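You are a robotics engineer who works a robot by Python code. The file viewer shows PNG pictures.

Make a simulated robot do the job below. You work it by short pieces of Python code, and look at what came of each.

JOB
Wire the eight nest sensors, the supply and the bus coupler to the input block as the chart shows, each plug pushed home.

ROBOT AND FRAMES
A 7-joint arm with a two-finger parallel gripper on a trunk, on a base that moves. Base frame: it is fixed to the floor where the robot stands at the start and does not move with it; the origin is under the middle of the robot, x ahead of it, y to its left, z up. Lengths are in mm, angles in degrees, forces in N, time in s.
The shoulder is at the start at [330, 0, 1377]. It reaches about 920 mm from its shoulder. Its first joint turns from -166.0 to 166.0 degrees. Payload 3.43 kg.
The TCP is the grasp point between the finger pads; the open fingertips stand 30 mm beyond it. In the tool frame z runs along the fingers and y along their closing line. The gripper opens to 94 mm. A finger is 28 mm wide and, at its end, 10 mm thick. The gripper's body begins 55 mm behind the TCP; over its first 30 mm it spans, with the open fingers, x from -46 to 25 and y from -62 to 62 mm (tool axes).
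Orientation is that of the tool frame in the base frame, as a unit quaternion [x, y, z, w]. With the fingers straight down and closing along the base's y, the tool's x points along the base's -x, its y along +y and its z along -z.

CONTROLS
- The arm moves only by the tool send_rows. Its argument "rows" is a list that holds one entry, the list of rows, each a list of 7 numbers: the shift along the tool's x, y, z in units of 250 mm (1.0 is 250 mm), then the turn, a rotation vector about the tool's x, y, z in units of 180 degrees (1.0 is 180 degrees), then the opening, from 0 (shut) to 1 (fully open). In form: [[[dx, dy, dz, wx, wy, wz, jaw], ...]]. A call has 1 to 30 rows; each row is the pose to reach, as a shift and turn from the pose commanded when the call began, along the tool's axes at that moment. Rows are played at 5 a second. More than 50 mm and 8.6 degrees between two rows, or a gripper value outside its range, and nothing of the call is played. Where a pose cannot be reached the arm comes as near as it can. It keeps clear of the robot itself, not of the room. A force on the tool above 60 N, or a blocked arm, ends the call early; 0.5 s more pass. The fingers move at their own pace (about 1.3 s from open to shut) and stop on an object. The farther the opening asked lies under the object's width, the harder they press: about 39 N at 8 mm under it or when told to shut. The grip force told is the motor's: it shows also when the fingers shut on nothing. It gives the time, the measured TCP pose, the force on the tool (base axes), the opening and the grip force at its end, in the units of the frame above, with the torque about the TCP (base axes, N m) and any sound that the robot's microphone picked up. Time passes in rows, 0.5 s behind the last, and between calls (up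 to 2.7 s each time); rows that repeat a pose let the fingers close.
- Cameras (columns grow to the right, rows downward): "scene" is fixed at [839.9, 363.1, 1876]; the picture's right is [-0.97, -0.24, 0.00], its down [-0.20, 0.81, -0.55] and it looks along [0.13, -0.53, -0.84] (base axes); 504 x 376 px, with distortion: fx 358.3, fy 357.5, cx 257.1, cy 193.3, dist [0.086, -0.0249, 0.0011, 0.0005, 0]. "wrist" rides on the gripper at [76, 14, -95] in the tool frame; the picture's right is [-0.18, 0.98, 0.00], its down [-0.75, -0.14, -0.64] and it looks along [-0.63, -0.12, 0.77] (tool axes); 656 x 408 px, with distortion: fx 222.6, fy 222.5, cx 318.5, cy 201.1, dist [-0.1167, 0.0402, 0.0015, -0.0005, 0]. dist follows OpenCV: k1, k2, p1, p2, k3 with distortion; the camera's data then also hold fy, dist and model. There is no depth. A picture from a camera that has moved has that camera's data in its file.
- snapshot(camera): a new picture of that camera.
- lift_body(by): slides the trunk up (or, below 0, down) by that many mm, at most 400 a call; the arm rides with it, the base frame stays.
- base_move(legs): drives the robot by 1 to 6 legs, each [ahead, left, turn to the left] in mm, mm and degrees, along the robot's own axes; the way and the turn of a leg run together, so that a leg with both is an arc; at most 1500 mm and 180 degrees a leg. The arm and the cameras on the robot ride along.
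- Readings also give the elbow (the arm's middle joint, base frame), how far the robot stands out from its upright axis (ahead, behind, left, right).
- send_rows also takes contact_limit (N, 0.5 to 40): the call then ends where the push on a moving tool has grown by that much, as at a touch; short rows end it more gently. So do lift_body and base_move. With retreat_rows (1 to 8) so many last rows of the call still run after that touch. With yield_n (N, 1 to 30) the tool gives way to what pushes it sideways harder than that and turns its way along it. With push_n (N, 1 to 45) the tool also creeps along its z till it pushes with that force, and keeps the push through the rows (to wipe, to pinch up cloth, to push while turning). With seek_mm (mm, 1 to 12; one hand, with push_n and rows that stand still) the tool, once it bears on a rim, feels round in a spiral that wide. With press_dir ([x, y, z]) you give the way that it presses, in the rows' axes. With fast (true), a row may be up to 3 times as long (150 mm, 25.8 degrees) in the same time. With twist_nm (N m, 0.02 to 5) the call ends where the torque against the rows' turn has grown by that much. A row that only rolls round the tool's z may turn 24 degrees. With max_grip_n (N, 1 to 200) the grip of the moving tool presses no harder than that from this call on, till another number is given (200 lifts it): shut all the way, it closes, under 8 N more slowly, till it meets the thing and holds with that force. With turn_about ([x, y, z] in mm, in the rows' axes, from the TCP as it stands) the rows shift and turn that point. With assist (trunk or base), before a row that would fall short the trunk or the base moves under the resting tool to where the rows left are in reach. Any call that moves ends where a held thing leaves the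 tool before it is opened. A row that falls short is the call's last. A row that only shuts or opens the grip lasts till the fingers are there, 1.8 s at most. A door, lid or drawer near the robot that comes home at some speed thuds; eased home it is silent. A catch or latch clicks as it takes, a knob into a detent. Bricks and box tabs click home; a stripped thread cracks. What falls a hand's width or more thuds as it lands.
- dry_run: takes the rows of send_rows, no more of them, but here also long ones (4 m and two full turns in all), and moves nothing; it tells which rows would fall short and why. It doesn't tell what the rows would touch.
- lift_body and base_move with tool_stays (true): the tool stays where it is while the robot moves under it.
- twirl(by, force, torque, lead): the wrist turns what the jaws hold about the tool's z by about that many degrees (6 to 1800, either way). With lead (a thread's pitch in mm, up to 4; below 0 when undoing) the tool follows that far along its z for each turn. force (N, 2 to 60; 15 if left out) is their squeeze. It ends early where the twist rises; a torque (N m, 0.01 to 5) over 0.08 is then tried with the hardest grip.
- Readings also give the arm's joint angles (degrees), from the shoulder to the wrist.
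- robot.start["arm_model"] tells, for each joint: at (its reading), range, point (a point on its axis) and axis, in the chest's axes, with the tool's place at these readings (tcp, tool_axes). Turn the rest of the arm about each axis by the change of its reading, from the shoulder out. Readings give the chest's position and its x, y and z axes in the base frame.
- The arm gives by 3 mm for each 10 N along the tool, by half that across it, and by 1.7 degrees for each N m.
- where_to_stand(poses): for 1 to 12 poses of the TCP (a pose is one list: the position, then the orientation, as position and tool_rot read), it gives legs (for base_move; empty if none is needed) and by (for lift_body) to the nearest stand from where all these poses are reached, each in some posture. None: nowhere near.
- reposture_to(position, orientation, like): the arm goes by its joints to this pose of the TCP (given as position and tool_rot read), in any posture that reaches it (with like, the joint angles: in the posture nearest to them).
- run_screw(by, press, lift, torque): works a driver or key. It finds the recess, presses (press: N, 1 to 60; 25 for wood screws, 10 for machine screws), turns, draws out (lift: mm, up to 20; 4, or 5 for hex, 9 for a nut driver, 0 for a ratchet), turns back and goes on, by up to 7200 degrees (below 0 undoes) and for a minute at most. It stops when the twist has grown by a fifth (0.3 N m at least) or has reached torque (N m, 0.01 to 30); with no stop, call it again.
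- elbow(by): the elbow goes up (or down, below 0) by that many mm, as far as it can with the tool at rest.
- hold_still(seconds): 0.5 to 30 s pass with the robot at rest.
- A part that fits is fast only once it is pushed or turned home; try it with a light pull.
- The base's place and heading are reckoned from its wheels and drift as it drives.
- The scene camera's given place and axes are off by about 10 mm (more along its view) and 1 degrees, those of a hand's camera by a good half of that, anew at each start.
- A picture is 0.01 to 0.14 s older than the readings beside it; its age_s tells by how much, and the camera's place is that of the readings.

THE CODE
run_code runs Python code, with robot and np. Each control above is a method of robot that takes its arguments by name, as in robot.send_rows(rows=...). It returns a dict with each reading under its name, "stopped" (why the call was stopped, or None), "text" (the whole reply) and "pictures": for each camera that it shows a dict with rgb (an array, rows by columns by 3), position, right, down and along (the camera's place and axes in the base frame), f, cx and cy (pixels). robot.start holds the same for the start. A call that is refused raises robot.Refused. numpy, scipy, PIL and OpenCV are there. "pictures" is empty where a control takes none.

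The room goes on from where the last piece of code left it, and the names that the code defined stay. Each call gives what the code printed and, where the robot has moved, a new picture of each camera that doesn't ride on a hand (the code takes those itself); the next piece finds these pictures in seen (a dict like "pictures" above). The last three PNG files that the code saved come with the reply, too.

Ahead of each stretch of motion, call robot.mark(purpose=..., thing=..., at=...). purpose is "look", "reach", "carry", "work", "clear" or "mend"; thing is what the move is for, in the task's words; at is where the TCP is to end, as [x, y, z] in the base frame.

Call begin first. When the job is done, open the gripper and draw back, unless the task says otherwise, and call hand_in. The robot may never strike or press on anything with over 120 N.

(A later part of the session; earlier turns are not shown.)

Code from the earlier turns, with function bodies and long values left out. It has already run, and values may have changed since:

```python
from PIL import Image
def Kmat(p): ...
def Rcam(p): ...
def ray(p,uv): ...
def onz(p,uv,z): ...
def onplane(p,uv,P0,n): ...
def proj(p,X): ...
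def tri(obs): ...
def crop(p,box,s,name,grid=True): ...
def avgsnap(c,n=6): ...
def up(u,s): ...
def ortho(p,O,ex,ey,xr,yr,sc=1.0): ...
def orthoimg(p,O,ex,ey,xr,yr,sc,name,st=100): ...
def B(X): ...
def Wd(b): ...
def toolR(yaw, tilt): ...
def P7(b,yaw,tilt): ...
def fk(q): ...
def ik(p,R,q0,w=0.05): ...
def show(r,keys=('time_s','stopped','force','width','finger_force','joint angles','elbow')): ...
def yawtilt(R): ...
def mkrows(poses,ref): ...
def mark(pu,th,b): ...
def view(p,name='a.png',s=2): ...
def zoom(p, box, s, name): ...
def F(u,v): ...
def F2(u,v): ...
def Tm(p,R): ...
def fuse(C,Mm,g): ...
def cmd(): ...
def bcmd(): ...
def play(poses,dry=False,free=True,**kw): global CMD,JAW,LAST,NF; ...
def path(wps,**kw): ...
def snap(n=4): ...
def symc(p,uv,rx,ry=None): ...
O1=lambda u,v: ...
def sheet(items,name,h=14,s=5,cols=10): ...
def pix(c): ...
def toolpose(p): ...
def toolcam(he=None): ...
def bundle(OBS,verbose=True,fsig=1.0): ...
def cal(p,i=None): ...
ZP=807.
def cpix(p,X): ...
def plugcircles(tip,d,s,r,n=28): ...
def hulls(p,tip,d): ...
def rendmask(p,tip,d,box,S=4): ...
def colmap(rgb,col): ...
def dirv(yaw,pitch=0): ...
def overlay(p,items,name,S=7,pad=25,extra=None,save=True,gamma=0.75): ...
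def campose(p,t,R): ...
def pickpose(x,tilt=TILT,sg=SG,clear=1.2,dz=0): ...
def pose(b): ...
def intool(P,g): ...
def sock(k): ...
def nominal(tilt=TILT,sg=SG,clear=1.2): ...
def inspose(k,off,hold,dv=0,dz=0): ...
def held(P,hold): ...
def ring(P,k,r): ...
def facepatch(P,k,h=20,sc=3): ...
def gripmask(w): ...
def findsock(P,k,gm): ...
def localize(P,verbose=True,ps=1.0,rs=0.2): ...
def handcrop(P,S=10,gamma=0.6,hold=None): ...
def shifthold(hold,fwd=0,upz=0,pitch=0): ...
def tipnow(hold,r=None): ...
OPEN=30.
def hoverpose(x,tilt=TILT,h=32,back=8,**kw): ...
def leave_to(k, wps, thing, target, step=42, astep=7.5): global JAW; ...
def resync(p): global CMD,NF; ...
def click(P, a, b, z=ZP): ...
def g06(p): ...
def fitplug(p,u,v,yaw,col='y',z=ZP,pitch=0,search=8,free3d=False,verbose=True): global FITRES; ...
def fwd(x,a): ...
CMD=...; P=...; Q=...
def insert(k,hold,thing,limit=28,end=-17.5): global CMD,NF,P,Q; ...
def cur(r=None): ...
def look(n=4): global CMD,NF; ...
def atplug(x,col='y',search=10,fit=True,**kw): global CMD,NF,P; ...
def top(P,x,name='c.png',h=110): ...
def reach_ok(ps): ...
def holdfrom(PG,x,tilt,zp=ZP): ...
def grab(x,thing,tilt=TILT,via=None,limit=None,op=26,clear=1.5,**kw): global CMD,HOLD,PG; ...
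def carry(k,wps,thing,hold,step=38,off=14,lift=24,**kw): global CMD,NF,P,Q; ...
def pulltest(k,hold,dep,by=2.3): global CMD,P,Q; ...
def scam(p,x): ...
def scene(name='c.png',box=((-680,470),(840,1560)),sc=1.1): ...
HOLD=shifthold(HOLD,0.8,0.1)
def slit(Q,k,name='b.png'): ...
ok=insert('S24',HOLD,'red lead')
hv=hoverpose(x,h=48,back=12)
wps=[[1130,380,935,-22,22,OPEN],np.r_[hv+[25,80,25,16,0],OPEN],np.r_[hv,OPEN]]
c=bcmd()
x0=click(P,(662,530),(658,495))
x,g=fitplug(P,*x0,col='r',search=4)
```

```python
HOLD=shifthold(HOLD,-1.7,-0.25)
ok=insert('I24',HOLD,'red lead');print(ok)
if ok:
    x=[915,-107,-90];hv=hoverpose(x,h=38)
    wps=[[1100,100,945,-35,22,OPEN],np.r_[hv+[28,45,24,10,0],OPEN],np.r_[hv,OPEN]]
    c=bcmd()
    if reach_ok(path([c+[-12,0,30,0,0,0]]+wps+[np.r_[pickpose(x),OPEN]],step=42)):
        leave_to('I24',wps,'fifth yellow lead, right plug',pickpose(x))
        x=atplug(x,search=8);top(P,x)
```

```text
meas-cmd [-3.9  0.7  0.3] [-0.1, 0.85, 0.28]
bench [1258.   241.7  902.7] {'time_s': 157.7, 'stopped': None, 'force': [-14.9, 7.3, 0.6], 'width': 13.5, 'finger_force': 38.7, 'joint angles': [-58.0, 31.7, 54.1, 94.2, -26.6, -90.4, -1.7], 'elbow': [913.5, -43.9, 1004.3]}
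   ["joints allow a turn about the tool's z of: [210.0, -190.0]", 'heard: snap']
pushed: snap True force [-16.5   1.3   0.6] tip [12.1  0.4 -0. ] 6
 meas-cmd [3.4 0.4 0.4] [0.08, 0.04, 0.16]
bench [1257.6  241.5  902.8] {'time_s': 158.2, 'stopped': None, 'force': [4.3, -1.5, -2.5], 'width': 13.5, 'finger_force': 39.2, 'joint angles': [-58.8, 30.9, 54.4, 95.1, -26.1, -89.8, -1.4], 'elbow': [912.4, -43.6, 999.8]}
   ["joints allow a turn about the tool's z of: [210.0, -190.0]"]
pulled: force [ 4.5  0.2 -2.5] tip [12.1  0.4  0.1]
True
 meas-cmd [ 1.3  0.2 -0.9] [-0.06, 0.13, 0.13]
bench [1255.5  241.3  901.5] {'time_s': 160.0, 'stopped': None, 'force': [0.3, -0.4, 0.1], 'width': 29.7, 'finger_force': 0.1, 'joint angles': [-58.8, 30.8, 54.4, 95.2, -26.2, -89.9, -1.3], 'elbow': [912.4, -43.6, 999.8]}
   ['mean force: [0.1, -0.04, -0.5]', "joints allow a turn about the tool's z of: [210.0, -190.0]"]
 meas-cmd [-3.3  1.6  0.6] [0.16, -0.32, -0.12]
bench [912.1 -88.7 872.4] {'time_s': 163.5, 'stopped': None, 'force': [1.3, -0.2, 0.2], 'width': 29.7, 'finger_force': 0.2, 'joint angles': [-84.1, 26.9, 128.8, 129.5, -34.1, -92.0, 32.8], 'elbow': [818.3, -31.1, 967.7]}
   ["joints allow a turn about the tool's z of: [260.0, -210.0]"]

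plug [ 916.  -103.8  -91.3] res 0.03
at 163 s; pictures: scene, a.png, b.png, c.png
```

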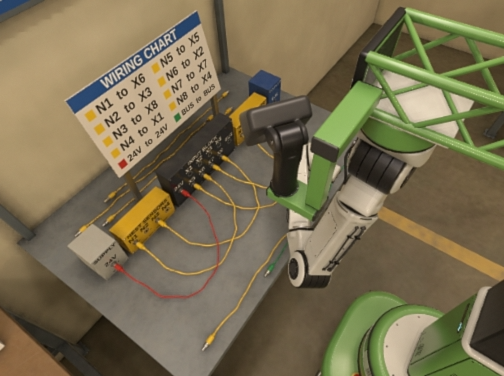

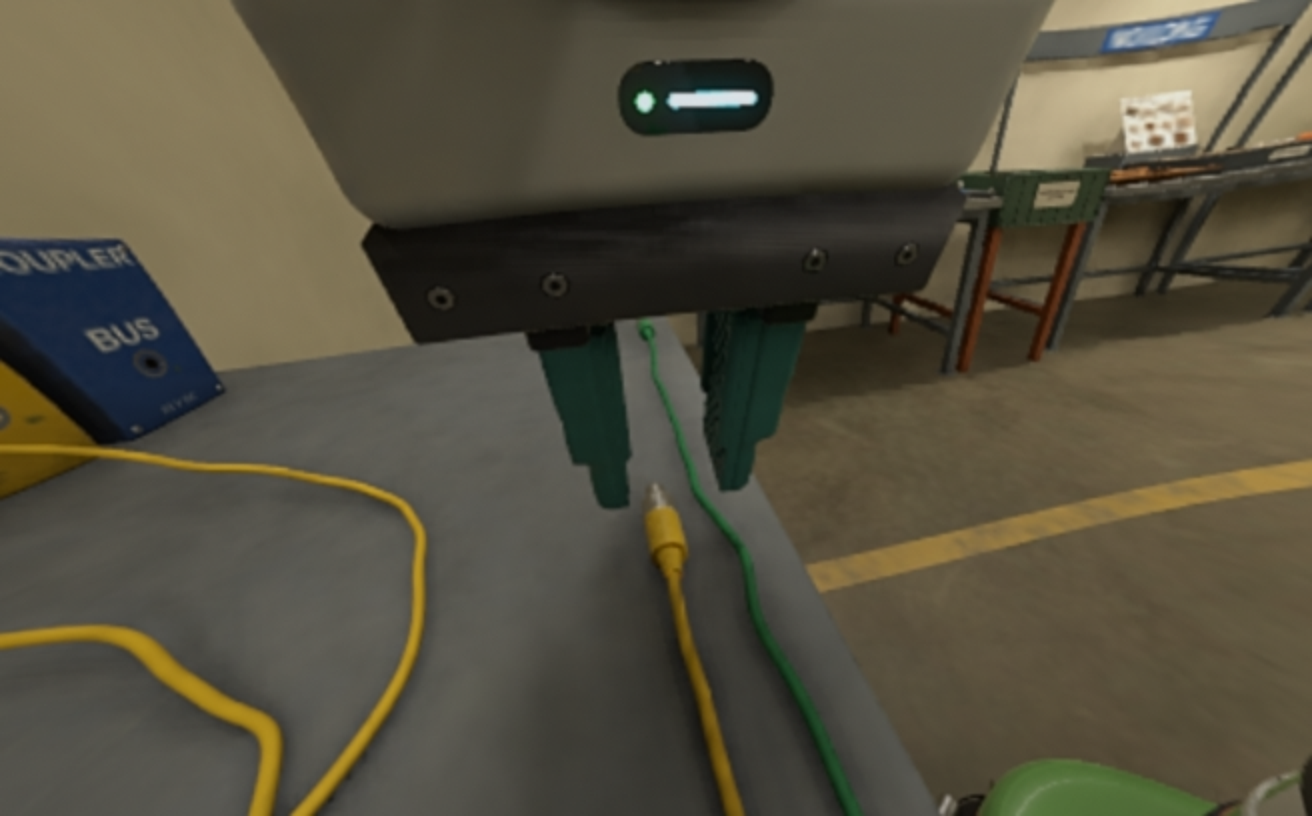

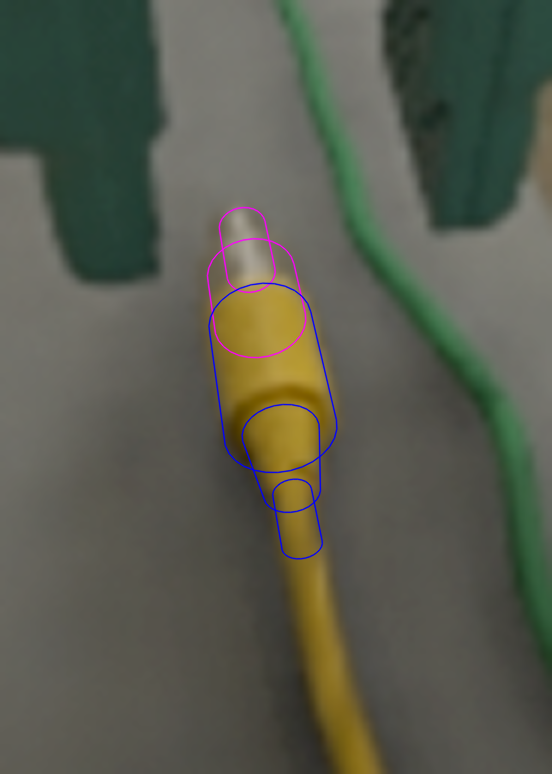

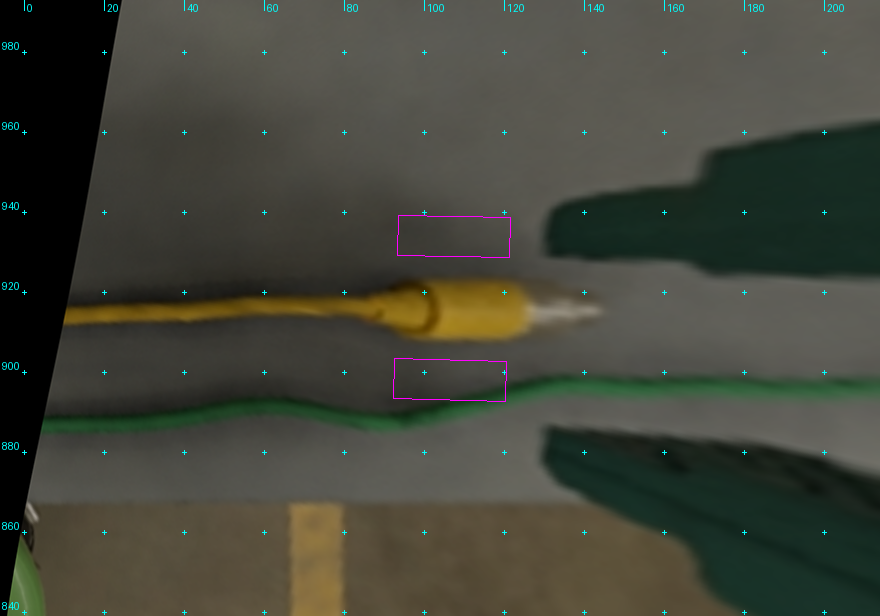

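```python
if grab(fwd(x,0.3)+[0.5,0,0],'fifth yellow lead, right plug',op=22.5):
    carry('N6',[[1010,-135,895,-55,22,0],[1140,-151,895,-10,22,0]],'fifth yellow lead',HOLD)
    Image.fromarray(slit(Q,'N6')).save('c.png')
```

```text
meas-cmd [ 1.5 -1.7  0.1] [-0.27, 0.31, 0.02]
bench [918.6 -97.1 834.2] {'time_s': 165.3, 'stopped': None, 'force': [0.8, 0.1, -0.6], 'width': 13.4, 'finger_force': 38.7, 'joint angles': [-83.8, 26.9, 130.6, 122.9, -34.0, -85.8, 35.9], 'elbow': [816.1, -31.7, 966.4]}
   ["joints allow a turn about the tool's z of: [250.0, -220.0]"]
hold vs nominal: fwd -0.9 up -0.6 tilt 22.1
 meas-cmd [0.1 0.  0.3] [-0.06, -0.09, -0.12]
bench [1230.4 -150.1  872.5] {'time_s': 169.0, 'stopped': None, 'force': [-0.5, 0.5, -1.1], 'width': 13.3, 'finger_force': 38.6, 'joint angles': [-108.1, -31.9, 115.8, 93.3, 30.4, -83.8, -1.7], 'elbow': [744.4, -358.2, 1001.4]}
   ["joints allow a turn about the tool's z of: [180.0, -200.0]"]
X4(0.5,-0.6|0.06) IBUS(0.4,-0.6|0.08) N8(0.2,-0.9|0.02) CBUS(0.0,-0.9|0.08)
 pose fix [0.24, -0.33, 0.63, -0.04, -0.01, 0.01] rms px 0.05
tip-socket [-13.8  -0.9   0.6] force [-0.6  0.3 -1.1]
at 169 s; pictures: scene, a.png, b.png, c.png
```

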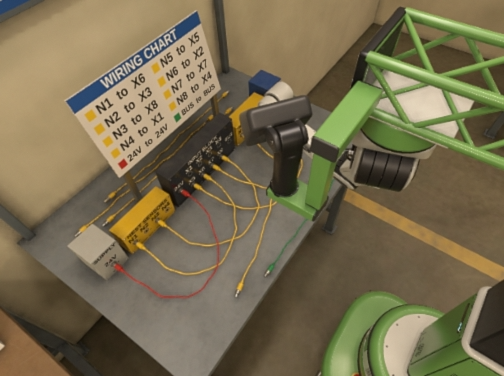

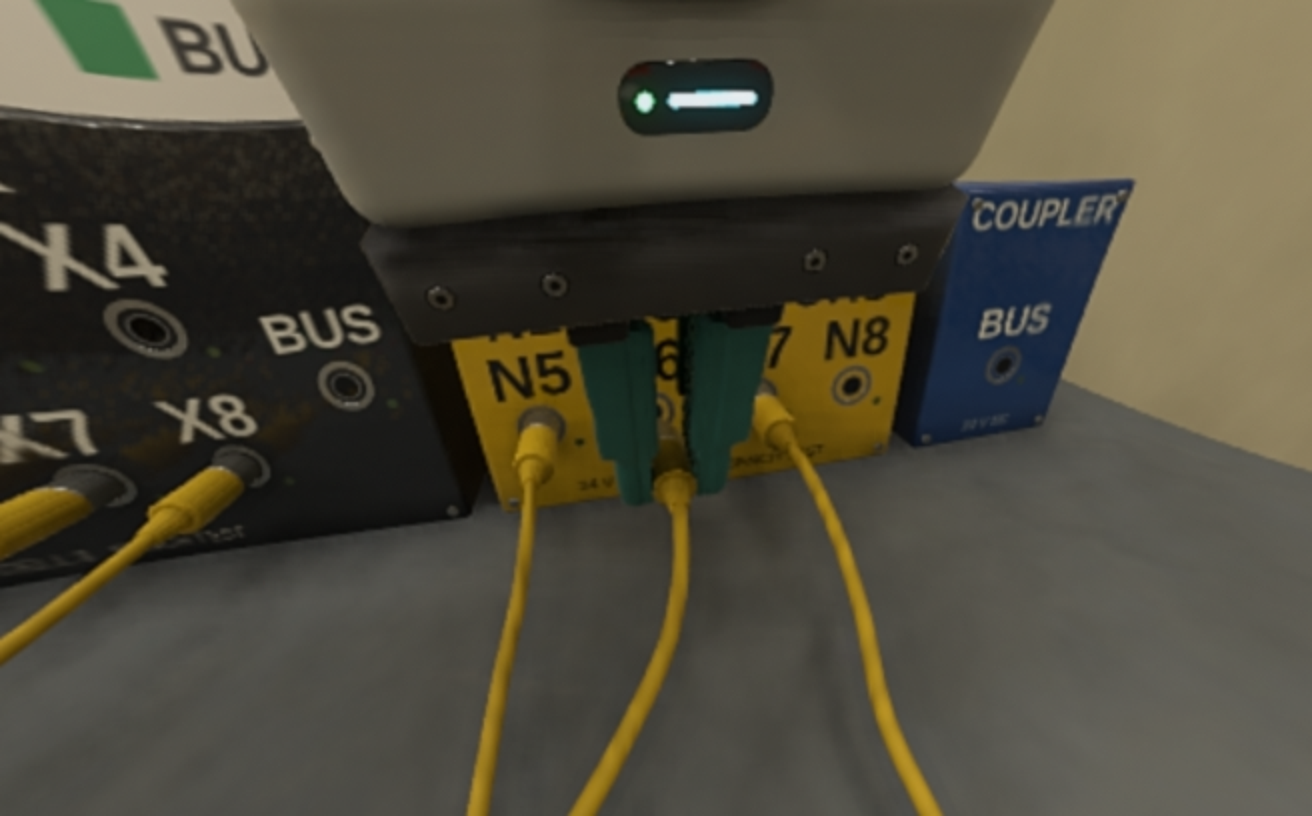

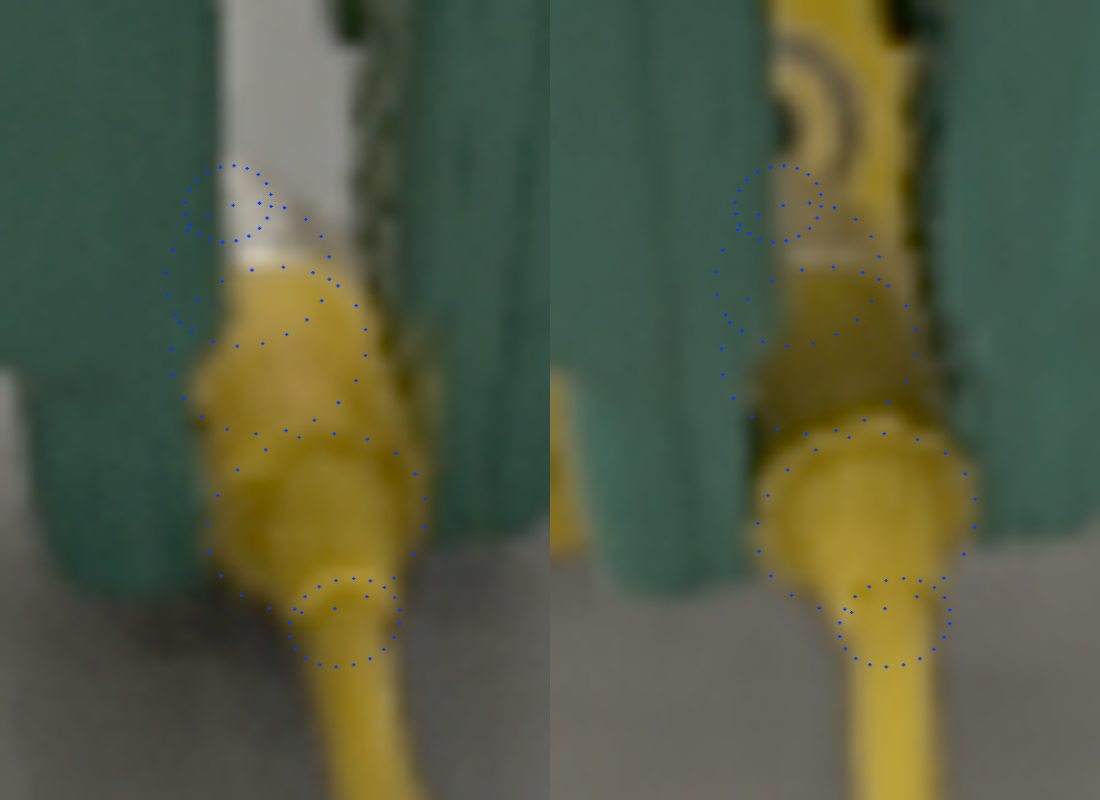

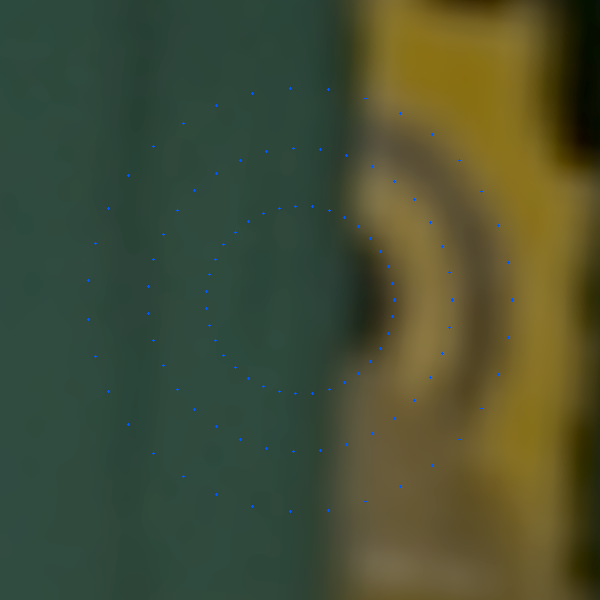

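```python
HOLD=shifthold(HOLD,0,0.3)
ok=insert('N6',HOLD,'fifth yellow lead');print(ok)
S=scene()
def sfit(S,uv,uv2):
    A=B(onz(S,uv,ZP));Bb=B(onz(S,uv2,ZP));return np.array([A[0],A[1],np.degrees(np.arctan2(Bb[1]-A[1],Bb[0]-A[0]))])
print(sfit(S,(239.5,286.5),(235.5,296)))
```

```text
meas-cmd [-5.4  0.8  0.3] [0.05, 0.91, 0.2]
bench [1256.4 -149.2  872.2] {'time_s': 171.4, 'stopped': None, 'force': [-17.7, 12.7, 4.3], 'width': 13.3, 'finger_force': 39.0, 'joint angles': [-113.5, -35.9, 117.3, 87.4, 32.6, -82.1, -0.1], 'elbow': [771.6, -380.4, 1017.6]}
   ["joints allow a turn about the tool's z of: [180.0, -200.0]", 'heard: snap']
pushed: snap True force [-21.1   5.3   4.3] tip [12.   0.2 -0.5] 3
 meas-cmd [ 2.1  0.9 -0.8] [-0.19, -0.21, 0.1]
bench [1256.1 -149.   870.8] {'time_s': 172.0, 'stopped': None, 'force': [3.8, -0.1, 2.1], 'width': 13.3, 'finger_force': 38.7, 'joint angles': [-112.5, -35.1, 116.9, 88.4, 31.9, -81.4, -0.3], 'elbow': [767.9, -375.2, 1012.7]}
   ["joints allow a turn about the tool's z of: [180.0, -200.0]"]
pulled: force [3.6 1.3 2.1] tip [12.1  0.2 -0.4]
True
[934.  374.3 104.2]
at 172 s; pictures: scene, c.png
```

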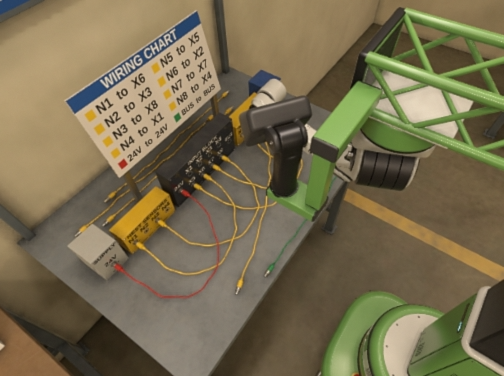

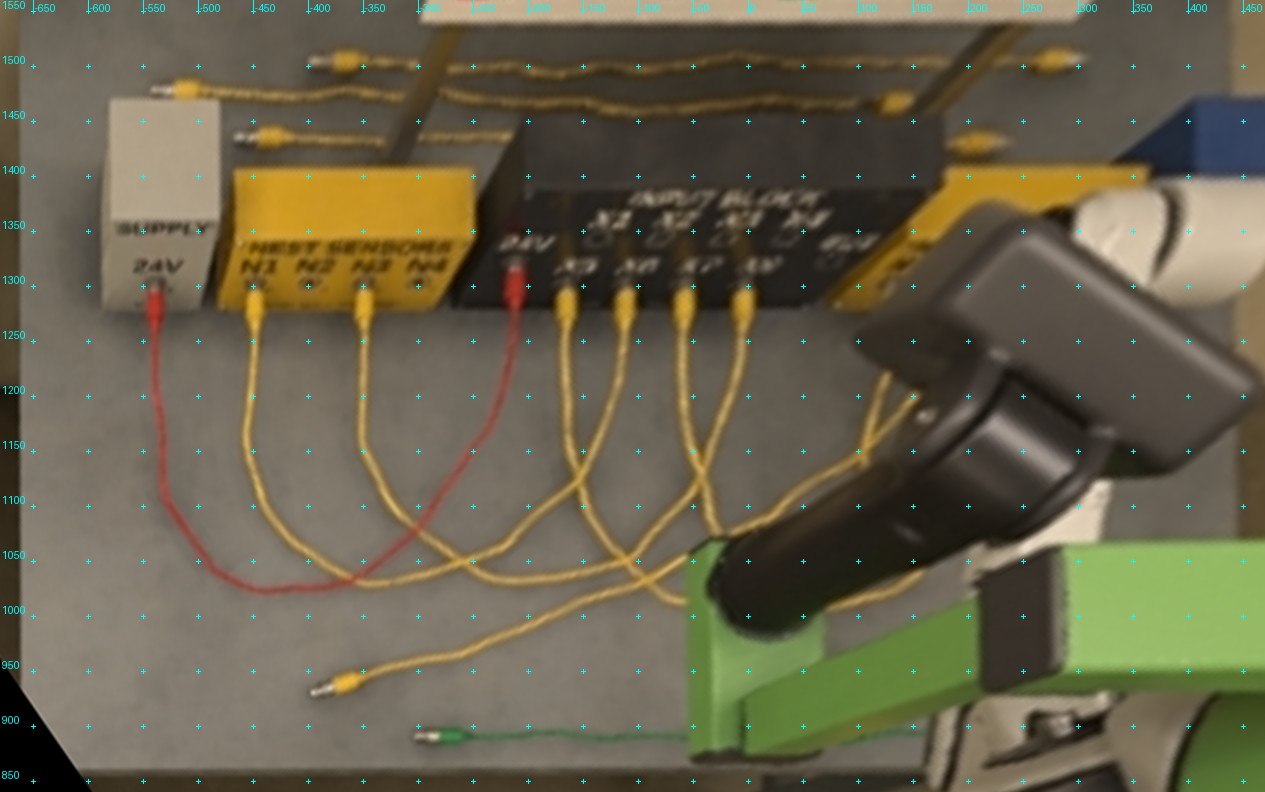

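```python
x=[938,368,106];hv=hoverpose(x,h=38)
wps=[[1120,30,940,30,22,OPEN],np.r_[hv+[35,-70,25,-16,0],OPEN],np.r_[hv,OPEN]]
c=bcmd()
if reach_ok(path([c+[-12,0,30,0,0,0]]+wps+[np.r_[pickpose(x),OPEN]],step=42)):
    leave_to('N6',wps,'fifth yellow lead, left plug',pickpose(x))
    x=atplug(x,search=8)
    if FITRES<0.045 and grab(fwd(x,0.0),'fifth yellow lead, left plug'):
        carry('X2',[[1010,285,915,66,22,0],[1135,155,945,15,22,0]],'fifth yellow lead',HOLD)
        Image.fromarray(slit(Q,'X2')).save('c.png')
```

```text
meas-cmd [ 1.6 -0.2 -1.6] [-0.06, 0.29, 0.15]
bench [1255.6 -150.2  870. ] {'time_s': 172.7, 'stopped': None, 'force': [1.1, -0.4, 0.4], 'width': 29.4, 'finger_force': 0.0, 'joint angles': [-112.6, -35.3, 116.8, 88.2, 32.1, -81.6, -0.2], 'elbow': [766.4, -378.1, 1011.7]}
   ['mean force: [1.13, 0.0, 0.58]', "joints allow a turn about the tool's z of: [180.0, -200.0]"]
 meas-cmd [-0.2 -0.2 -2.3] [-0.19, 0.01, 0.43]
bench [942.4 354.6 869.5] {'time_s': 177.2, 'stopped': None, 'force': [0.1, 0.5, 0.4], 'width': 29.4, 'finger_force': 0.0, 'joint angles': [-82.3, -16.6, 31.1, 134.6, 26.5, -104.6, -41.9], 'elbow': [708.3, -223.6, 942.2]}
   ["joints allow a turn about the tool's z of: [220.0, -180.0]"]

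plug [939.8 369.2 109.4] res 0.0308
 meas-cmd [-0.2  0.9  1.7] [0.11, 0.08, -0.23]
bench [942.5 364.6 835.8] {'time_s': 178.9, 'stopped': None, 'force': [-0.1, -0.9, 1.1], 'width': 13.3, 'finger_force': 38.5, 'joint angles': [-82.6, -17.0, 29.9, 128.9, 26.3, -98.9, -46.0], 'elbow': [702.9, -223.8, 945.2]}
   ["joints allow a turn about the tool's z of: [230.0, -180.0]"]
hold vs nominal: fwd -0.8 up -1.4 tilt 22.1
 meas-cmd [ 0.2 -3.3 -0.6] [0.01, 0.1, -0.09]
bench [1229.6  128.6  932.5] {'time_s': 183.0, 'stopped': None, 'force': [-0.5, -0.6, -1.1], 'width': 13.3, 'finger_force': 38.8, 'joint angles': [-45.6, 24.0, 48.2, 107.9, -17.0, -100.9, -9.3], 'elbow': [896.7, -102.8, 977.2]}
   ["joints allow a turn about the tool's z of: [230.0, -180.0]"]
N4(1.1,-1.3|0.04) X1(0.5,-0.9|0.06) X4(-0.2,-0.8|0.08) IBUS(-0.3,-1.0|0.08)
 pose fix [0.67, -0.31, 0.5, 0.0, -0.02, -0.02] rms px 0.03
tip-socket [-13.8  -2.7  -0.5] force [-0.2 -0.7 -1.1]
at 183 s; pictures: scene, a.png, b.png, c.png
```

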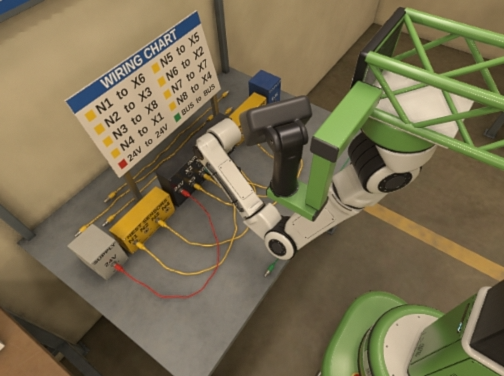

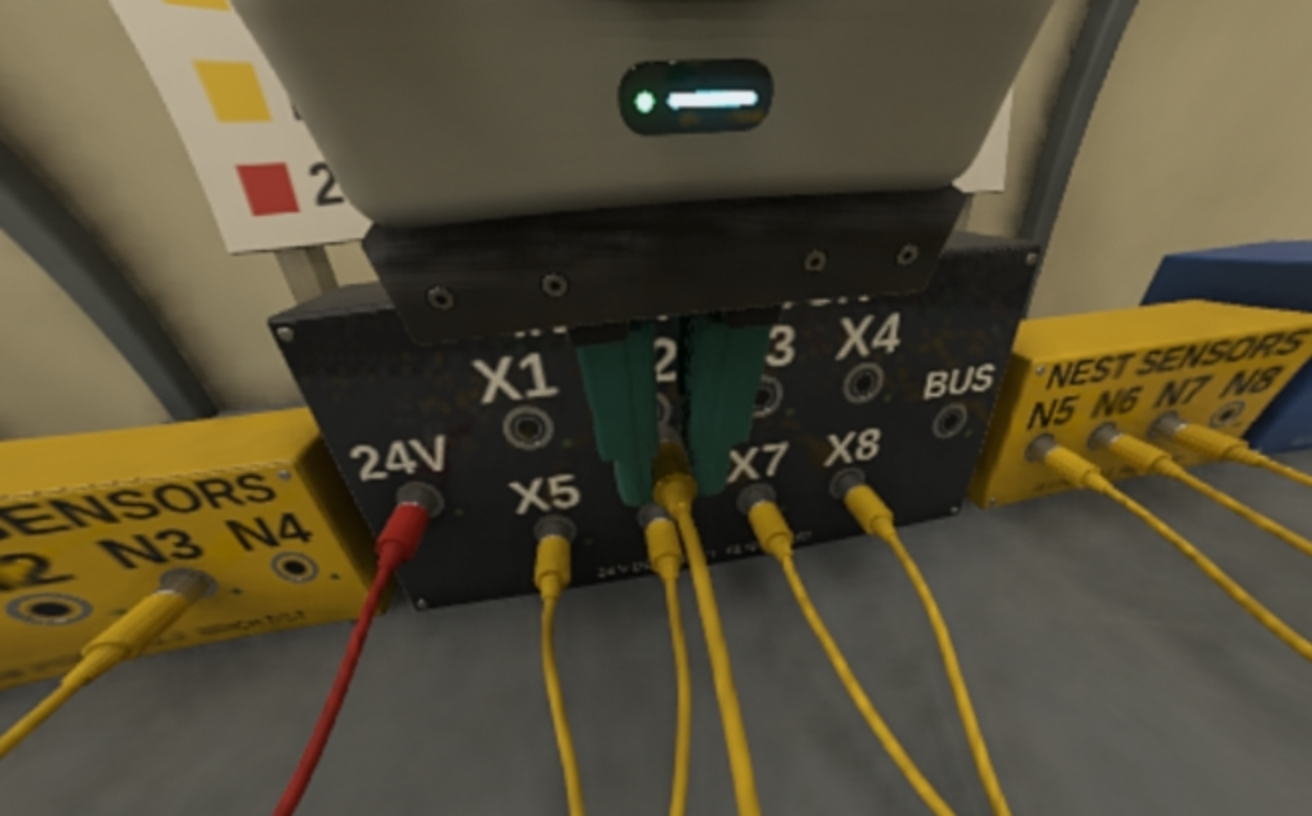

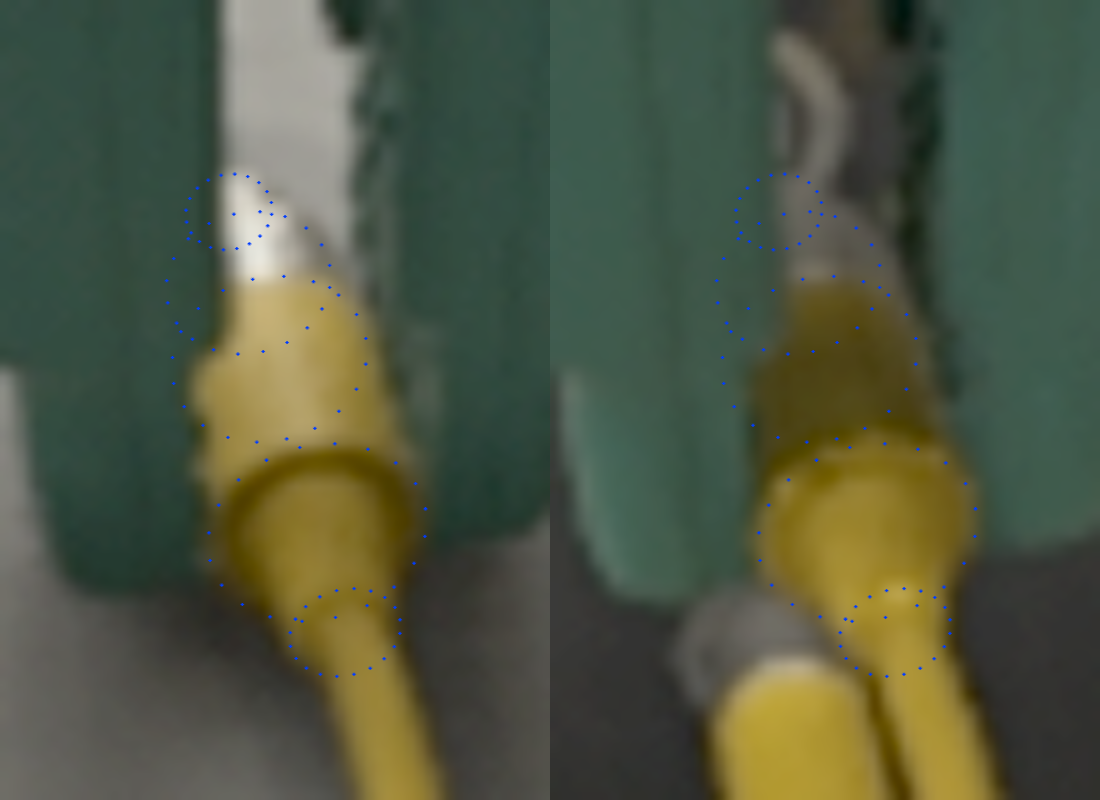

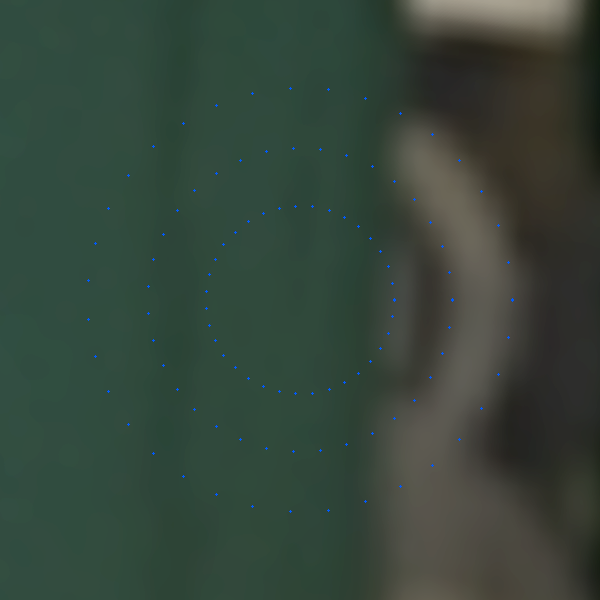

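```python
ok=insert('X2',HOLD,'fifth yellow lead');print(ok)
if ok:
    x=[890,-373,-90];hv=hoverpose(x,h=38)
    wps=[[1110,-40,975,-30,22,OPEN],np.r_[hv+[35,60,28,12,0],OPEN],np.r_[hv,OPEN]]
    c=bcmd()
    if reach_ok(path([c+[-12,0,30,0,0,0]]+wps+[np.r_[pickpose(x),OPEN]],step=42)):
        leave_to('X2',wps,'green lead, right plug',pickpose(x))
        x=atplug(x,col='g',search=8);top(P,x)
```

```text
meas-cmd [-4.2  1.5  0.6] [-0.06, 1.05, -0.05]
bench [1256.7  133.4  933.7] {'time_s': 185.0, 'stopped': None, 'force': [-12.9, 7.9, -1.4], 'width': 13.3, 'finger_force': 38.6, 'joint angles': [-41.4, 28.3, 45.8, 101.6, -18.8, -99.4, -10.5], 'elbow': [924.9, -105.0, 992.5]}
   ["joints allow a turn about the tool's z of: [250.0, -180.0]", 'heard: snap']
pushed: snap True force [-14.9   2.6  -1.4] tip [12.   0.1 -0.1] 5
 meas-cmd [ 2.7 -0.3  0.5] [-0.06, -0.02, -0.21]
bench [1255.8  131.7  933.5] {'time_s': 185.5, 'stopped': None, 'force': [5.5, -2.5, -3.4], 'width': 13.3, 'finger_force': 39.1, 'joint angles': [-42.3, 27.4, 46.1, 102.8, -18.3, -98.6, -10.1], 'elbow': [914.2, -106.3, 991.0]}
   ["joints allow a turn about the tool's z of: [250.0, -180.0]"]
pulled: force [ 6.  -0.3 -3.4] tip [11.9  0.1  0. ]
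True
 meas-cmd [ 1.   0.  -0.2] [-0.06, -0.02, -0.21]
bench [1254.2  132.   932.8] {'time_s': 186.7, 'stopped': None, 'force': [0.2, 0.1, 0.0], 'width': 30.2, 'finger_force': 0.1, 'joint angles': [-42.3, 27.4, 46.1, 102.8, -18.3, -98.6, -10.0], 'elbow': [916.2, -103.8, 989.9]}
   ['mean force: [0.71, -0.88, -0.67]', "joints allow a turn about the tool's z of: [250.0, -180.0]"]
 meas-cmd [-1.1  1.5 -1.9] [0.32, -0.24, 0.12]
bench [ 889.3 -354.8  869.9] {'time_s': 190.5, 'stopped': None, 'force': [0.2, 0.7, 0.3], 'width': 30.2, 'finger_force': 0.1, 'joint angles': [15.8, 29.6, 65.1, 95.8, -29.2, -85.5, 4.1], 'elbow': [868.0, -295.7, 994.0]}
   ["joints allow a turn about the tool's z of: [230.0, -190.0]"]

plug [ 893.2 -372.2  -89.8] res 0.0283
at 190 s; pictures: scene, a.png, b.png, c.png
```

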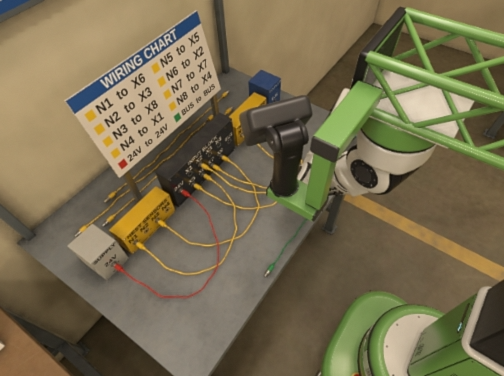

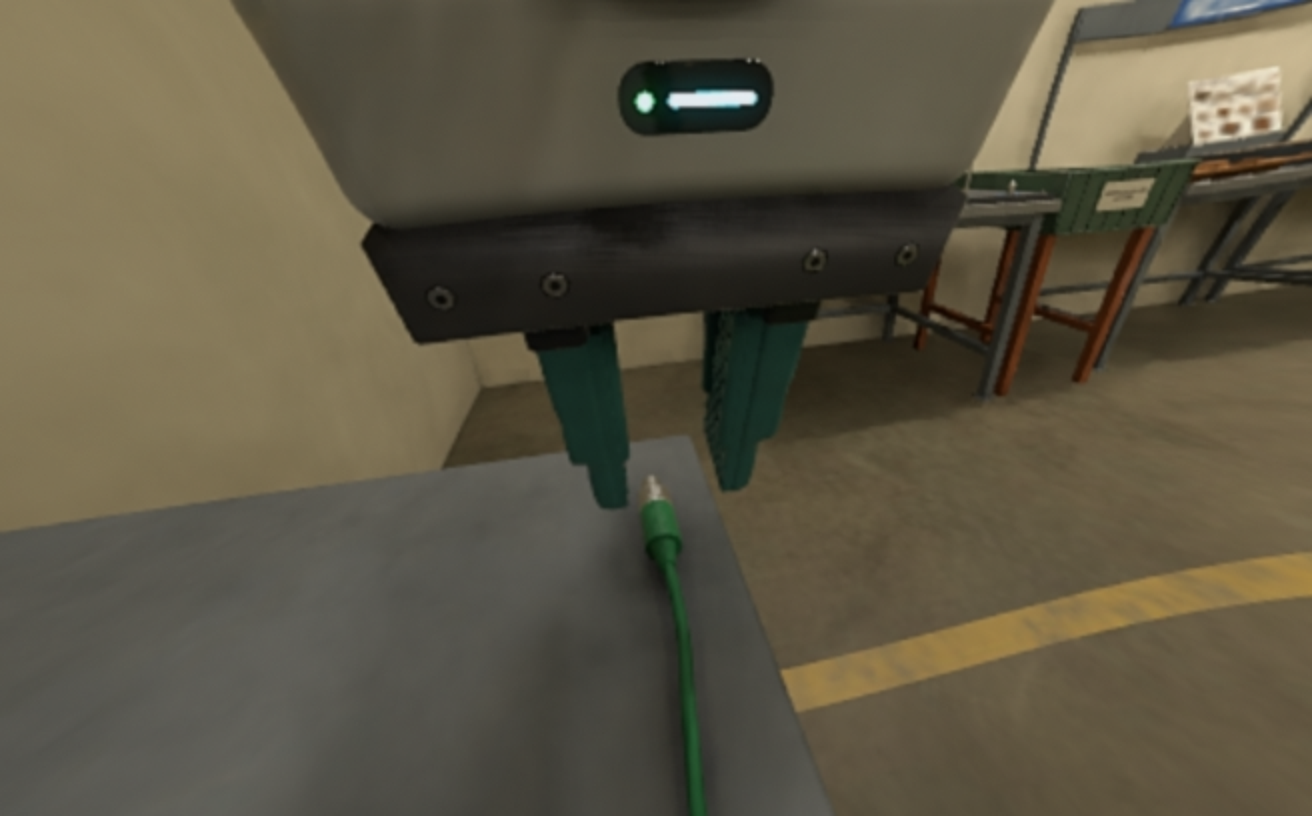

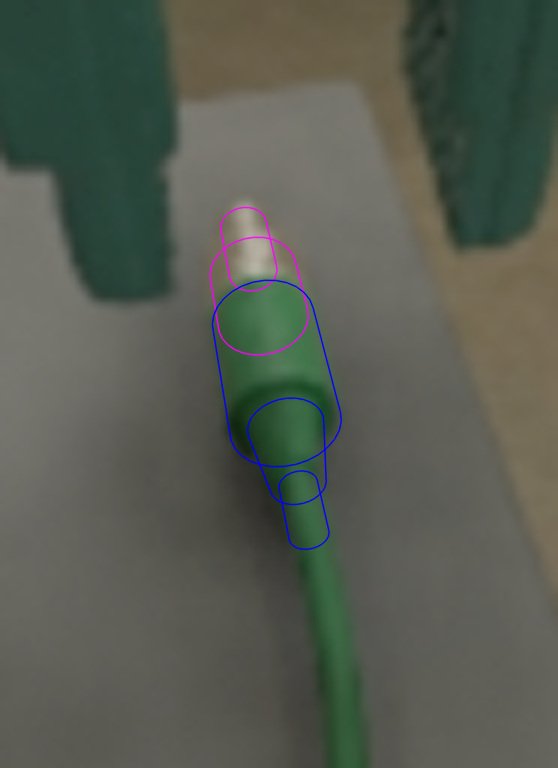

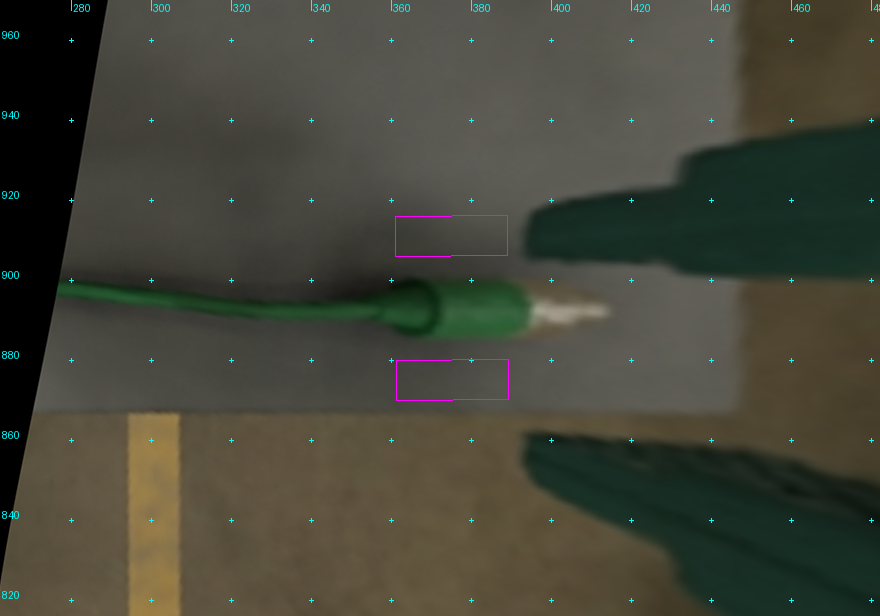

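```python
if grab(fwd(x,0.6),'green lead, right plug'):
    carry('CBUS',[[985,-390,880,-62,22,0],[1125,-365,882,-20,22,0]],'green lead',HOLD)
    Image.fromarray(slit(Q,'CBUS')).save('c.png')
```

```text
meas-cmd [ 0.7 -0.1 -0.4] [-0.24, -0.02, -0.16]
bench [ 894.3 -364.3  833.7] {'time_s': 192.2, 'stopped': None, 'force': [-0.4, -0.1, 0.7], 'width': 13.4, 'finger_force': 38.9, 'joint angles': [16.9, 28.5, 64.8, 89.4, -28.6, -79.1, 6.7], 'elbow': [858.4, -294.5, 989.8]}
   ["joints allow a turn about the tool's z of: [230.0, -200.0]"]
hold vs nominal: fwd -0.0 up 0.1 tilt 22.1
 meas-cmd [ 1.8 -0.1  3.1] [-0.08, 0.4, 0.15]
bench [1231.8 -334.2  874.7] {'time_s': 195.6, 'stopped': None, 'force': [1.1, -0.2, -0.1], 'width': 13.4, 'finger_force': 38.7, 'joint angles': [31.4, 52.4, 31.6, 44.3, -7.1, -78.6, -53.7], 'elbow': [903.4, -410.4, 1107.4]}
   ["joints allow a turn about the tool's z of: [240.0, -130.0]"]
N8(1.5,0.1|0.02)
 pose fix [0.34, -1.21, -0.25, -0.02, 0.0, -0.03] rms px 0.04
tip-socket [-11.8  -1.8   1.9] force [ 1.1  0.2 -0.1]
at 196 s; pictures: scene, a.png, b.png, c.png
```

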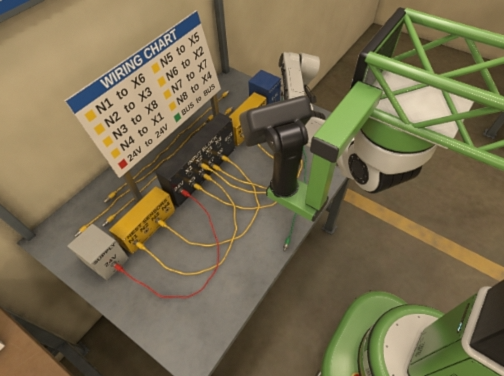

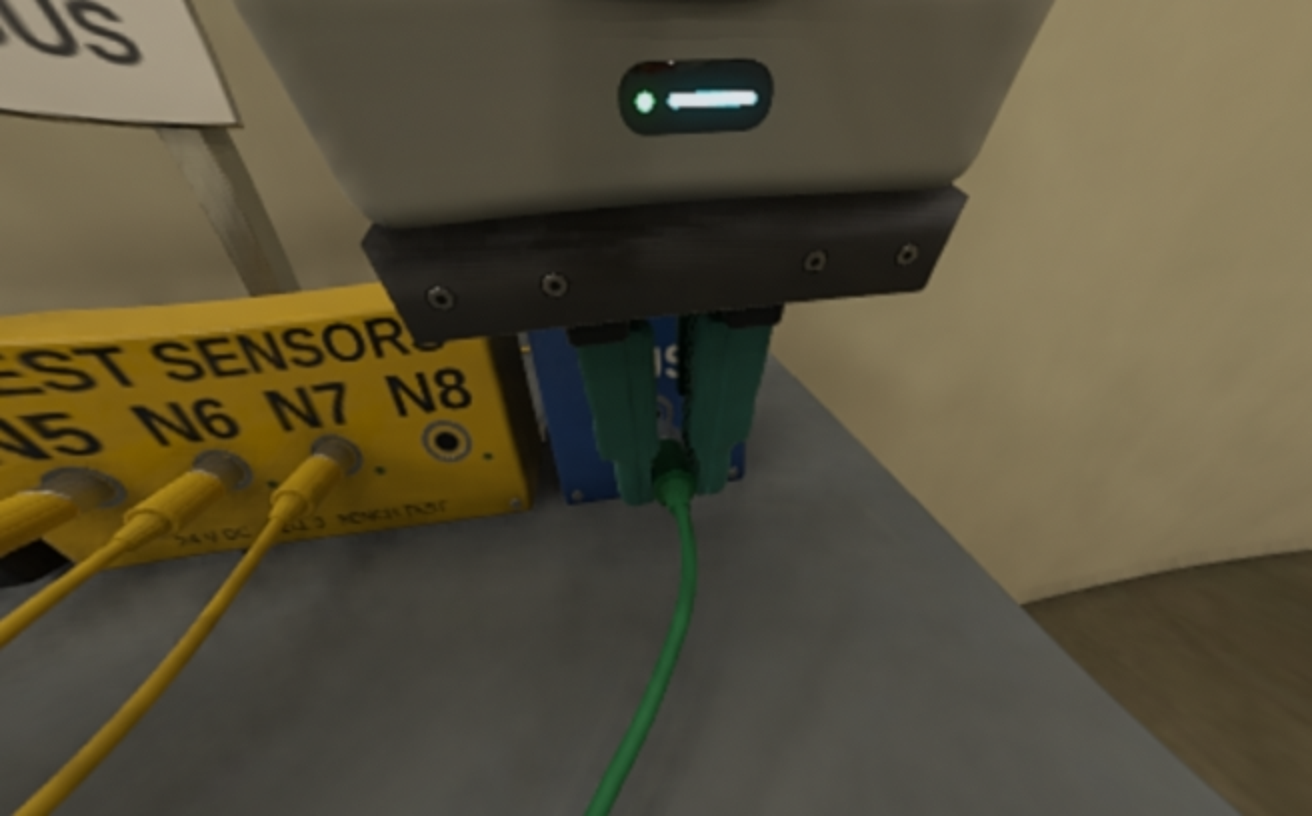

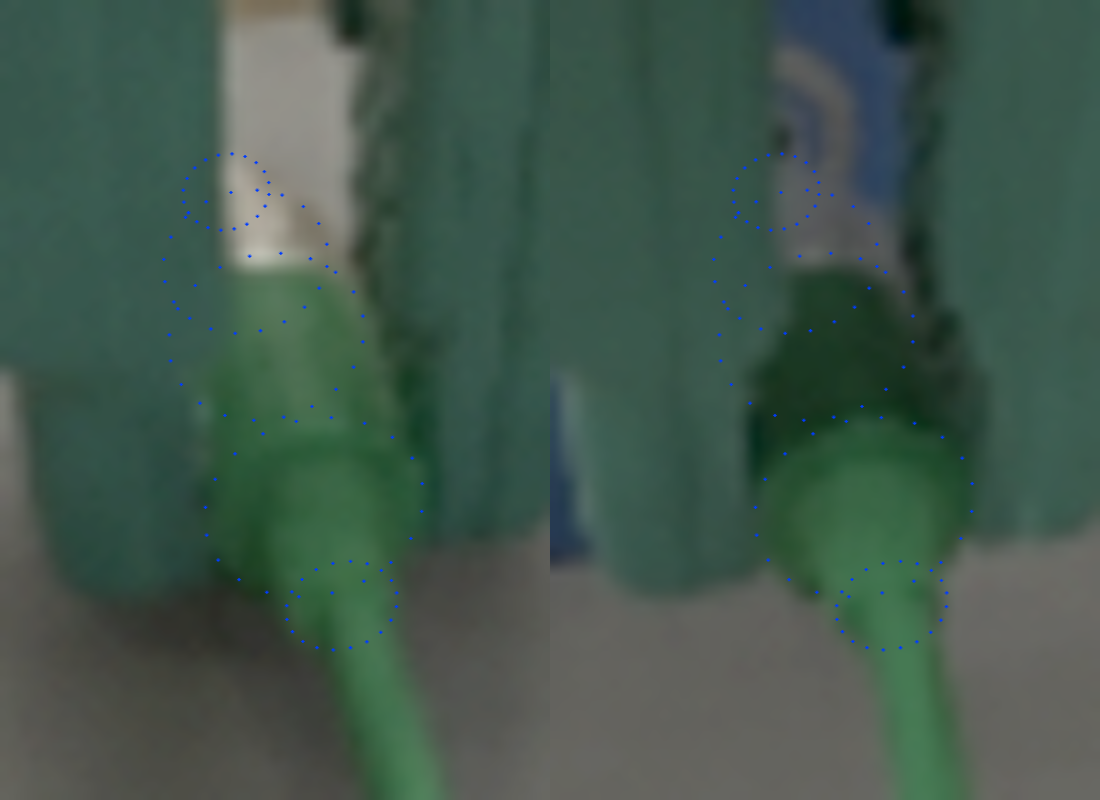

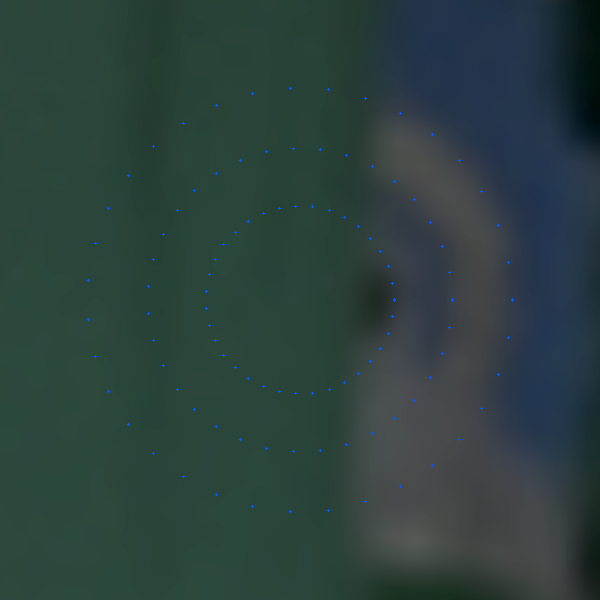

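```python
HOLD=shifthold(HOLD,-1.2,-0.1)
ps=[pose(np.r_[inspose('CBUS',o,HOLD),0]) for o in (9,0,-10,-18,-22,-26,-30)]
print(robot.dry_run(rows=[mkrows(ps,cmd())])['text'])
S=scene()
```

```text
every row is in reach
at 196 s; pictures: scene, c.png
```

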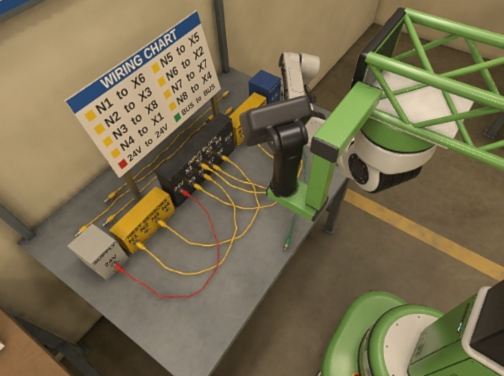

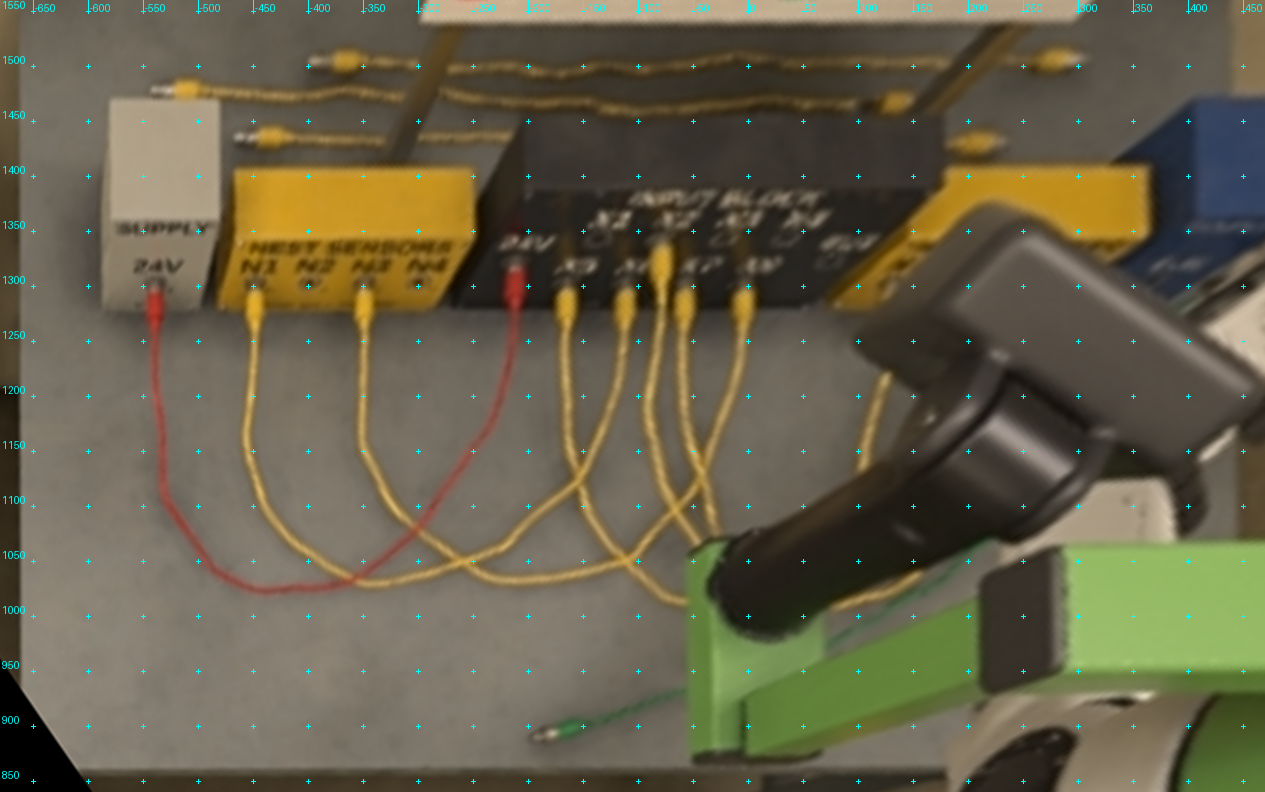

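```python
ok=insert('CBUS',HOLD,'green lead');print(ok)
if ok:
    S=scene('c.png');x=[899,160,106];hv=hoverpose(x,h=38)
    wps=[[1110,-190,935,32,22,OPEN],np.r_[hv+[40,-70,25,-16,0],OPEN],np.r_[hv,OPEN]]
    c=bcmd()
    if reach_ok(path([c+[-12,0,30,0,0,0]]+wps+[np.r_[pickpose(x),OPEN]],step=42)):
        leave_to('CBUS',wps,'green lead, left plug',pickpose(x))
        x=atplug(x,col='g',search=12)
```

```text
meas-cmd [-14.8  -0.3  -2. ] [0.36, 1.79, 0.16]
bench [1247.9 -334.4  869.7] {'time_s': 197.9, 'stopped': "stopped in row 9: the force on the tool changed by as much as was asked; the commanded pose now lies on the row's line, as far along as the tool got", 'force': [-4.6, 1.4, 1.3], 'width': 13.4, 'finger_force': 39.2, 'joint angles': [33.3, 55.9, 28.7, 35.3, -7.5, -74.9, -51.2], 'elbow': [902.0, -425.2, 1128.2]}
   ["joints allow a turn about the tool's z of: [230.0, -130.0]", "stopped in row 9: the force on the tool changed by as much as was asked; the commanded pose now lies on the row's line, as far along as the tool got"]
pushed: snap False force [-4.8 -0.4  1.3] tip [ 1.5 -0.1 -3.7] 1
False
at 198 s; pictures: scene, a.png, b.png
```

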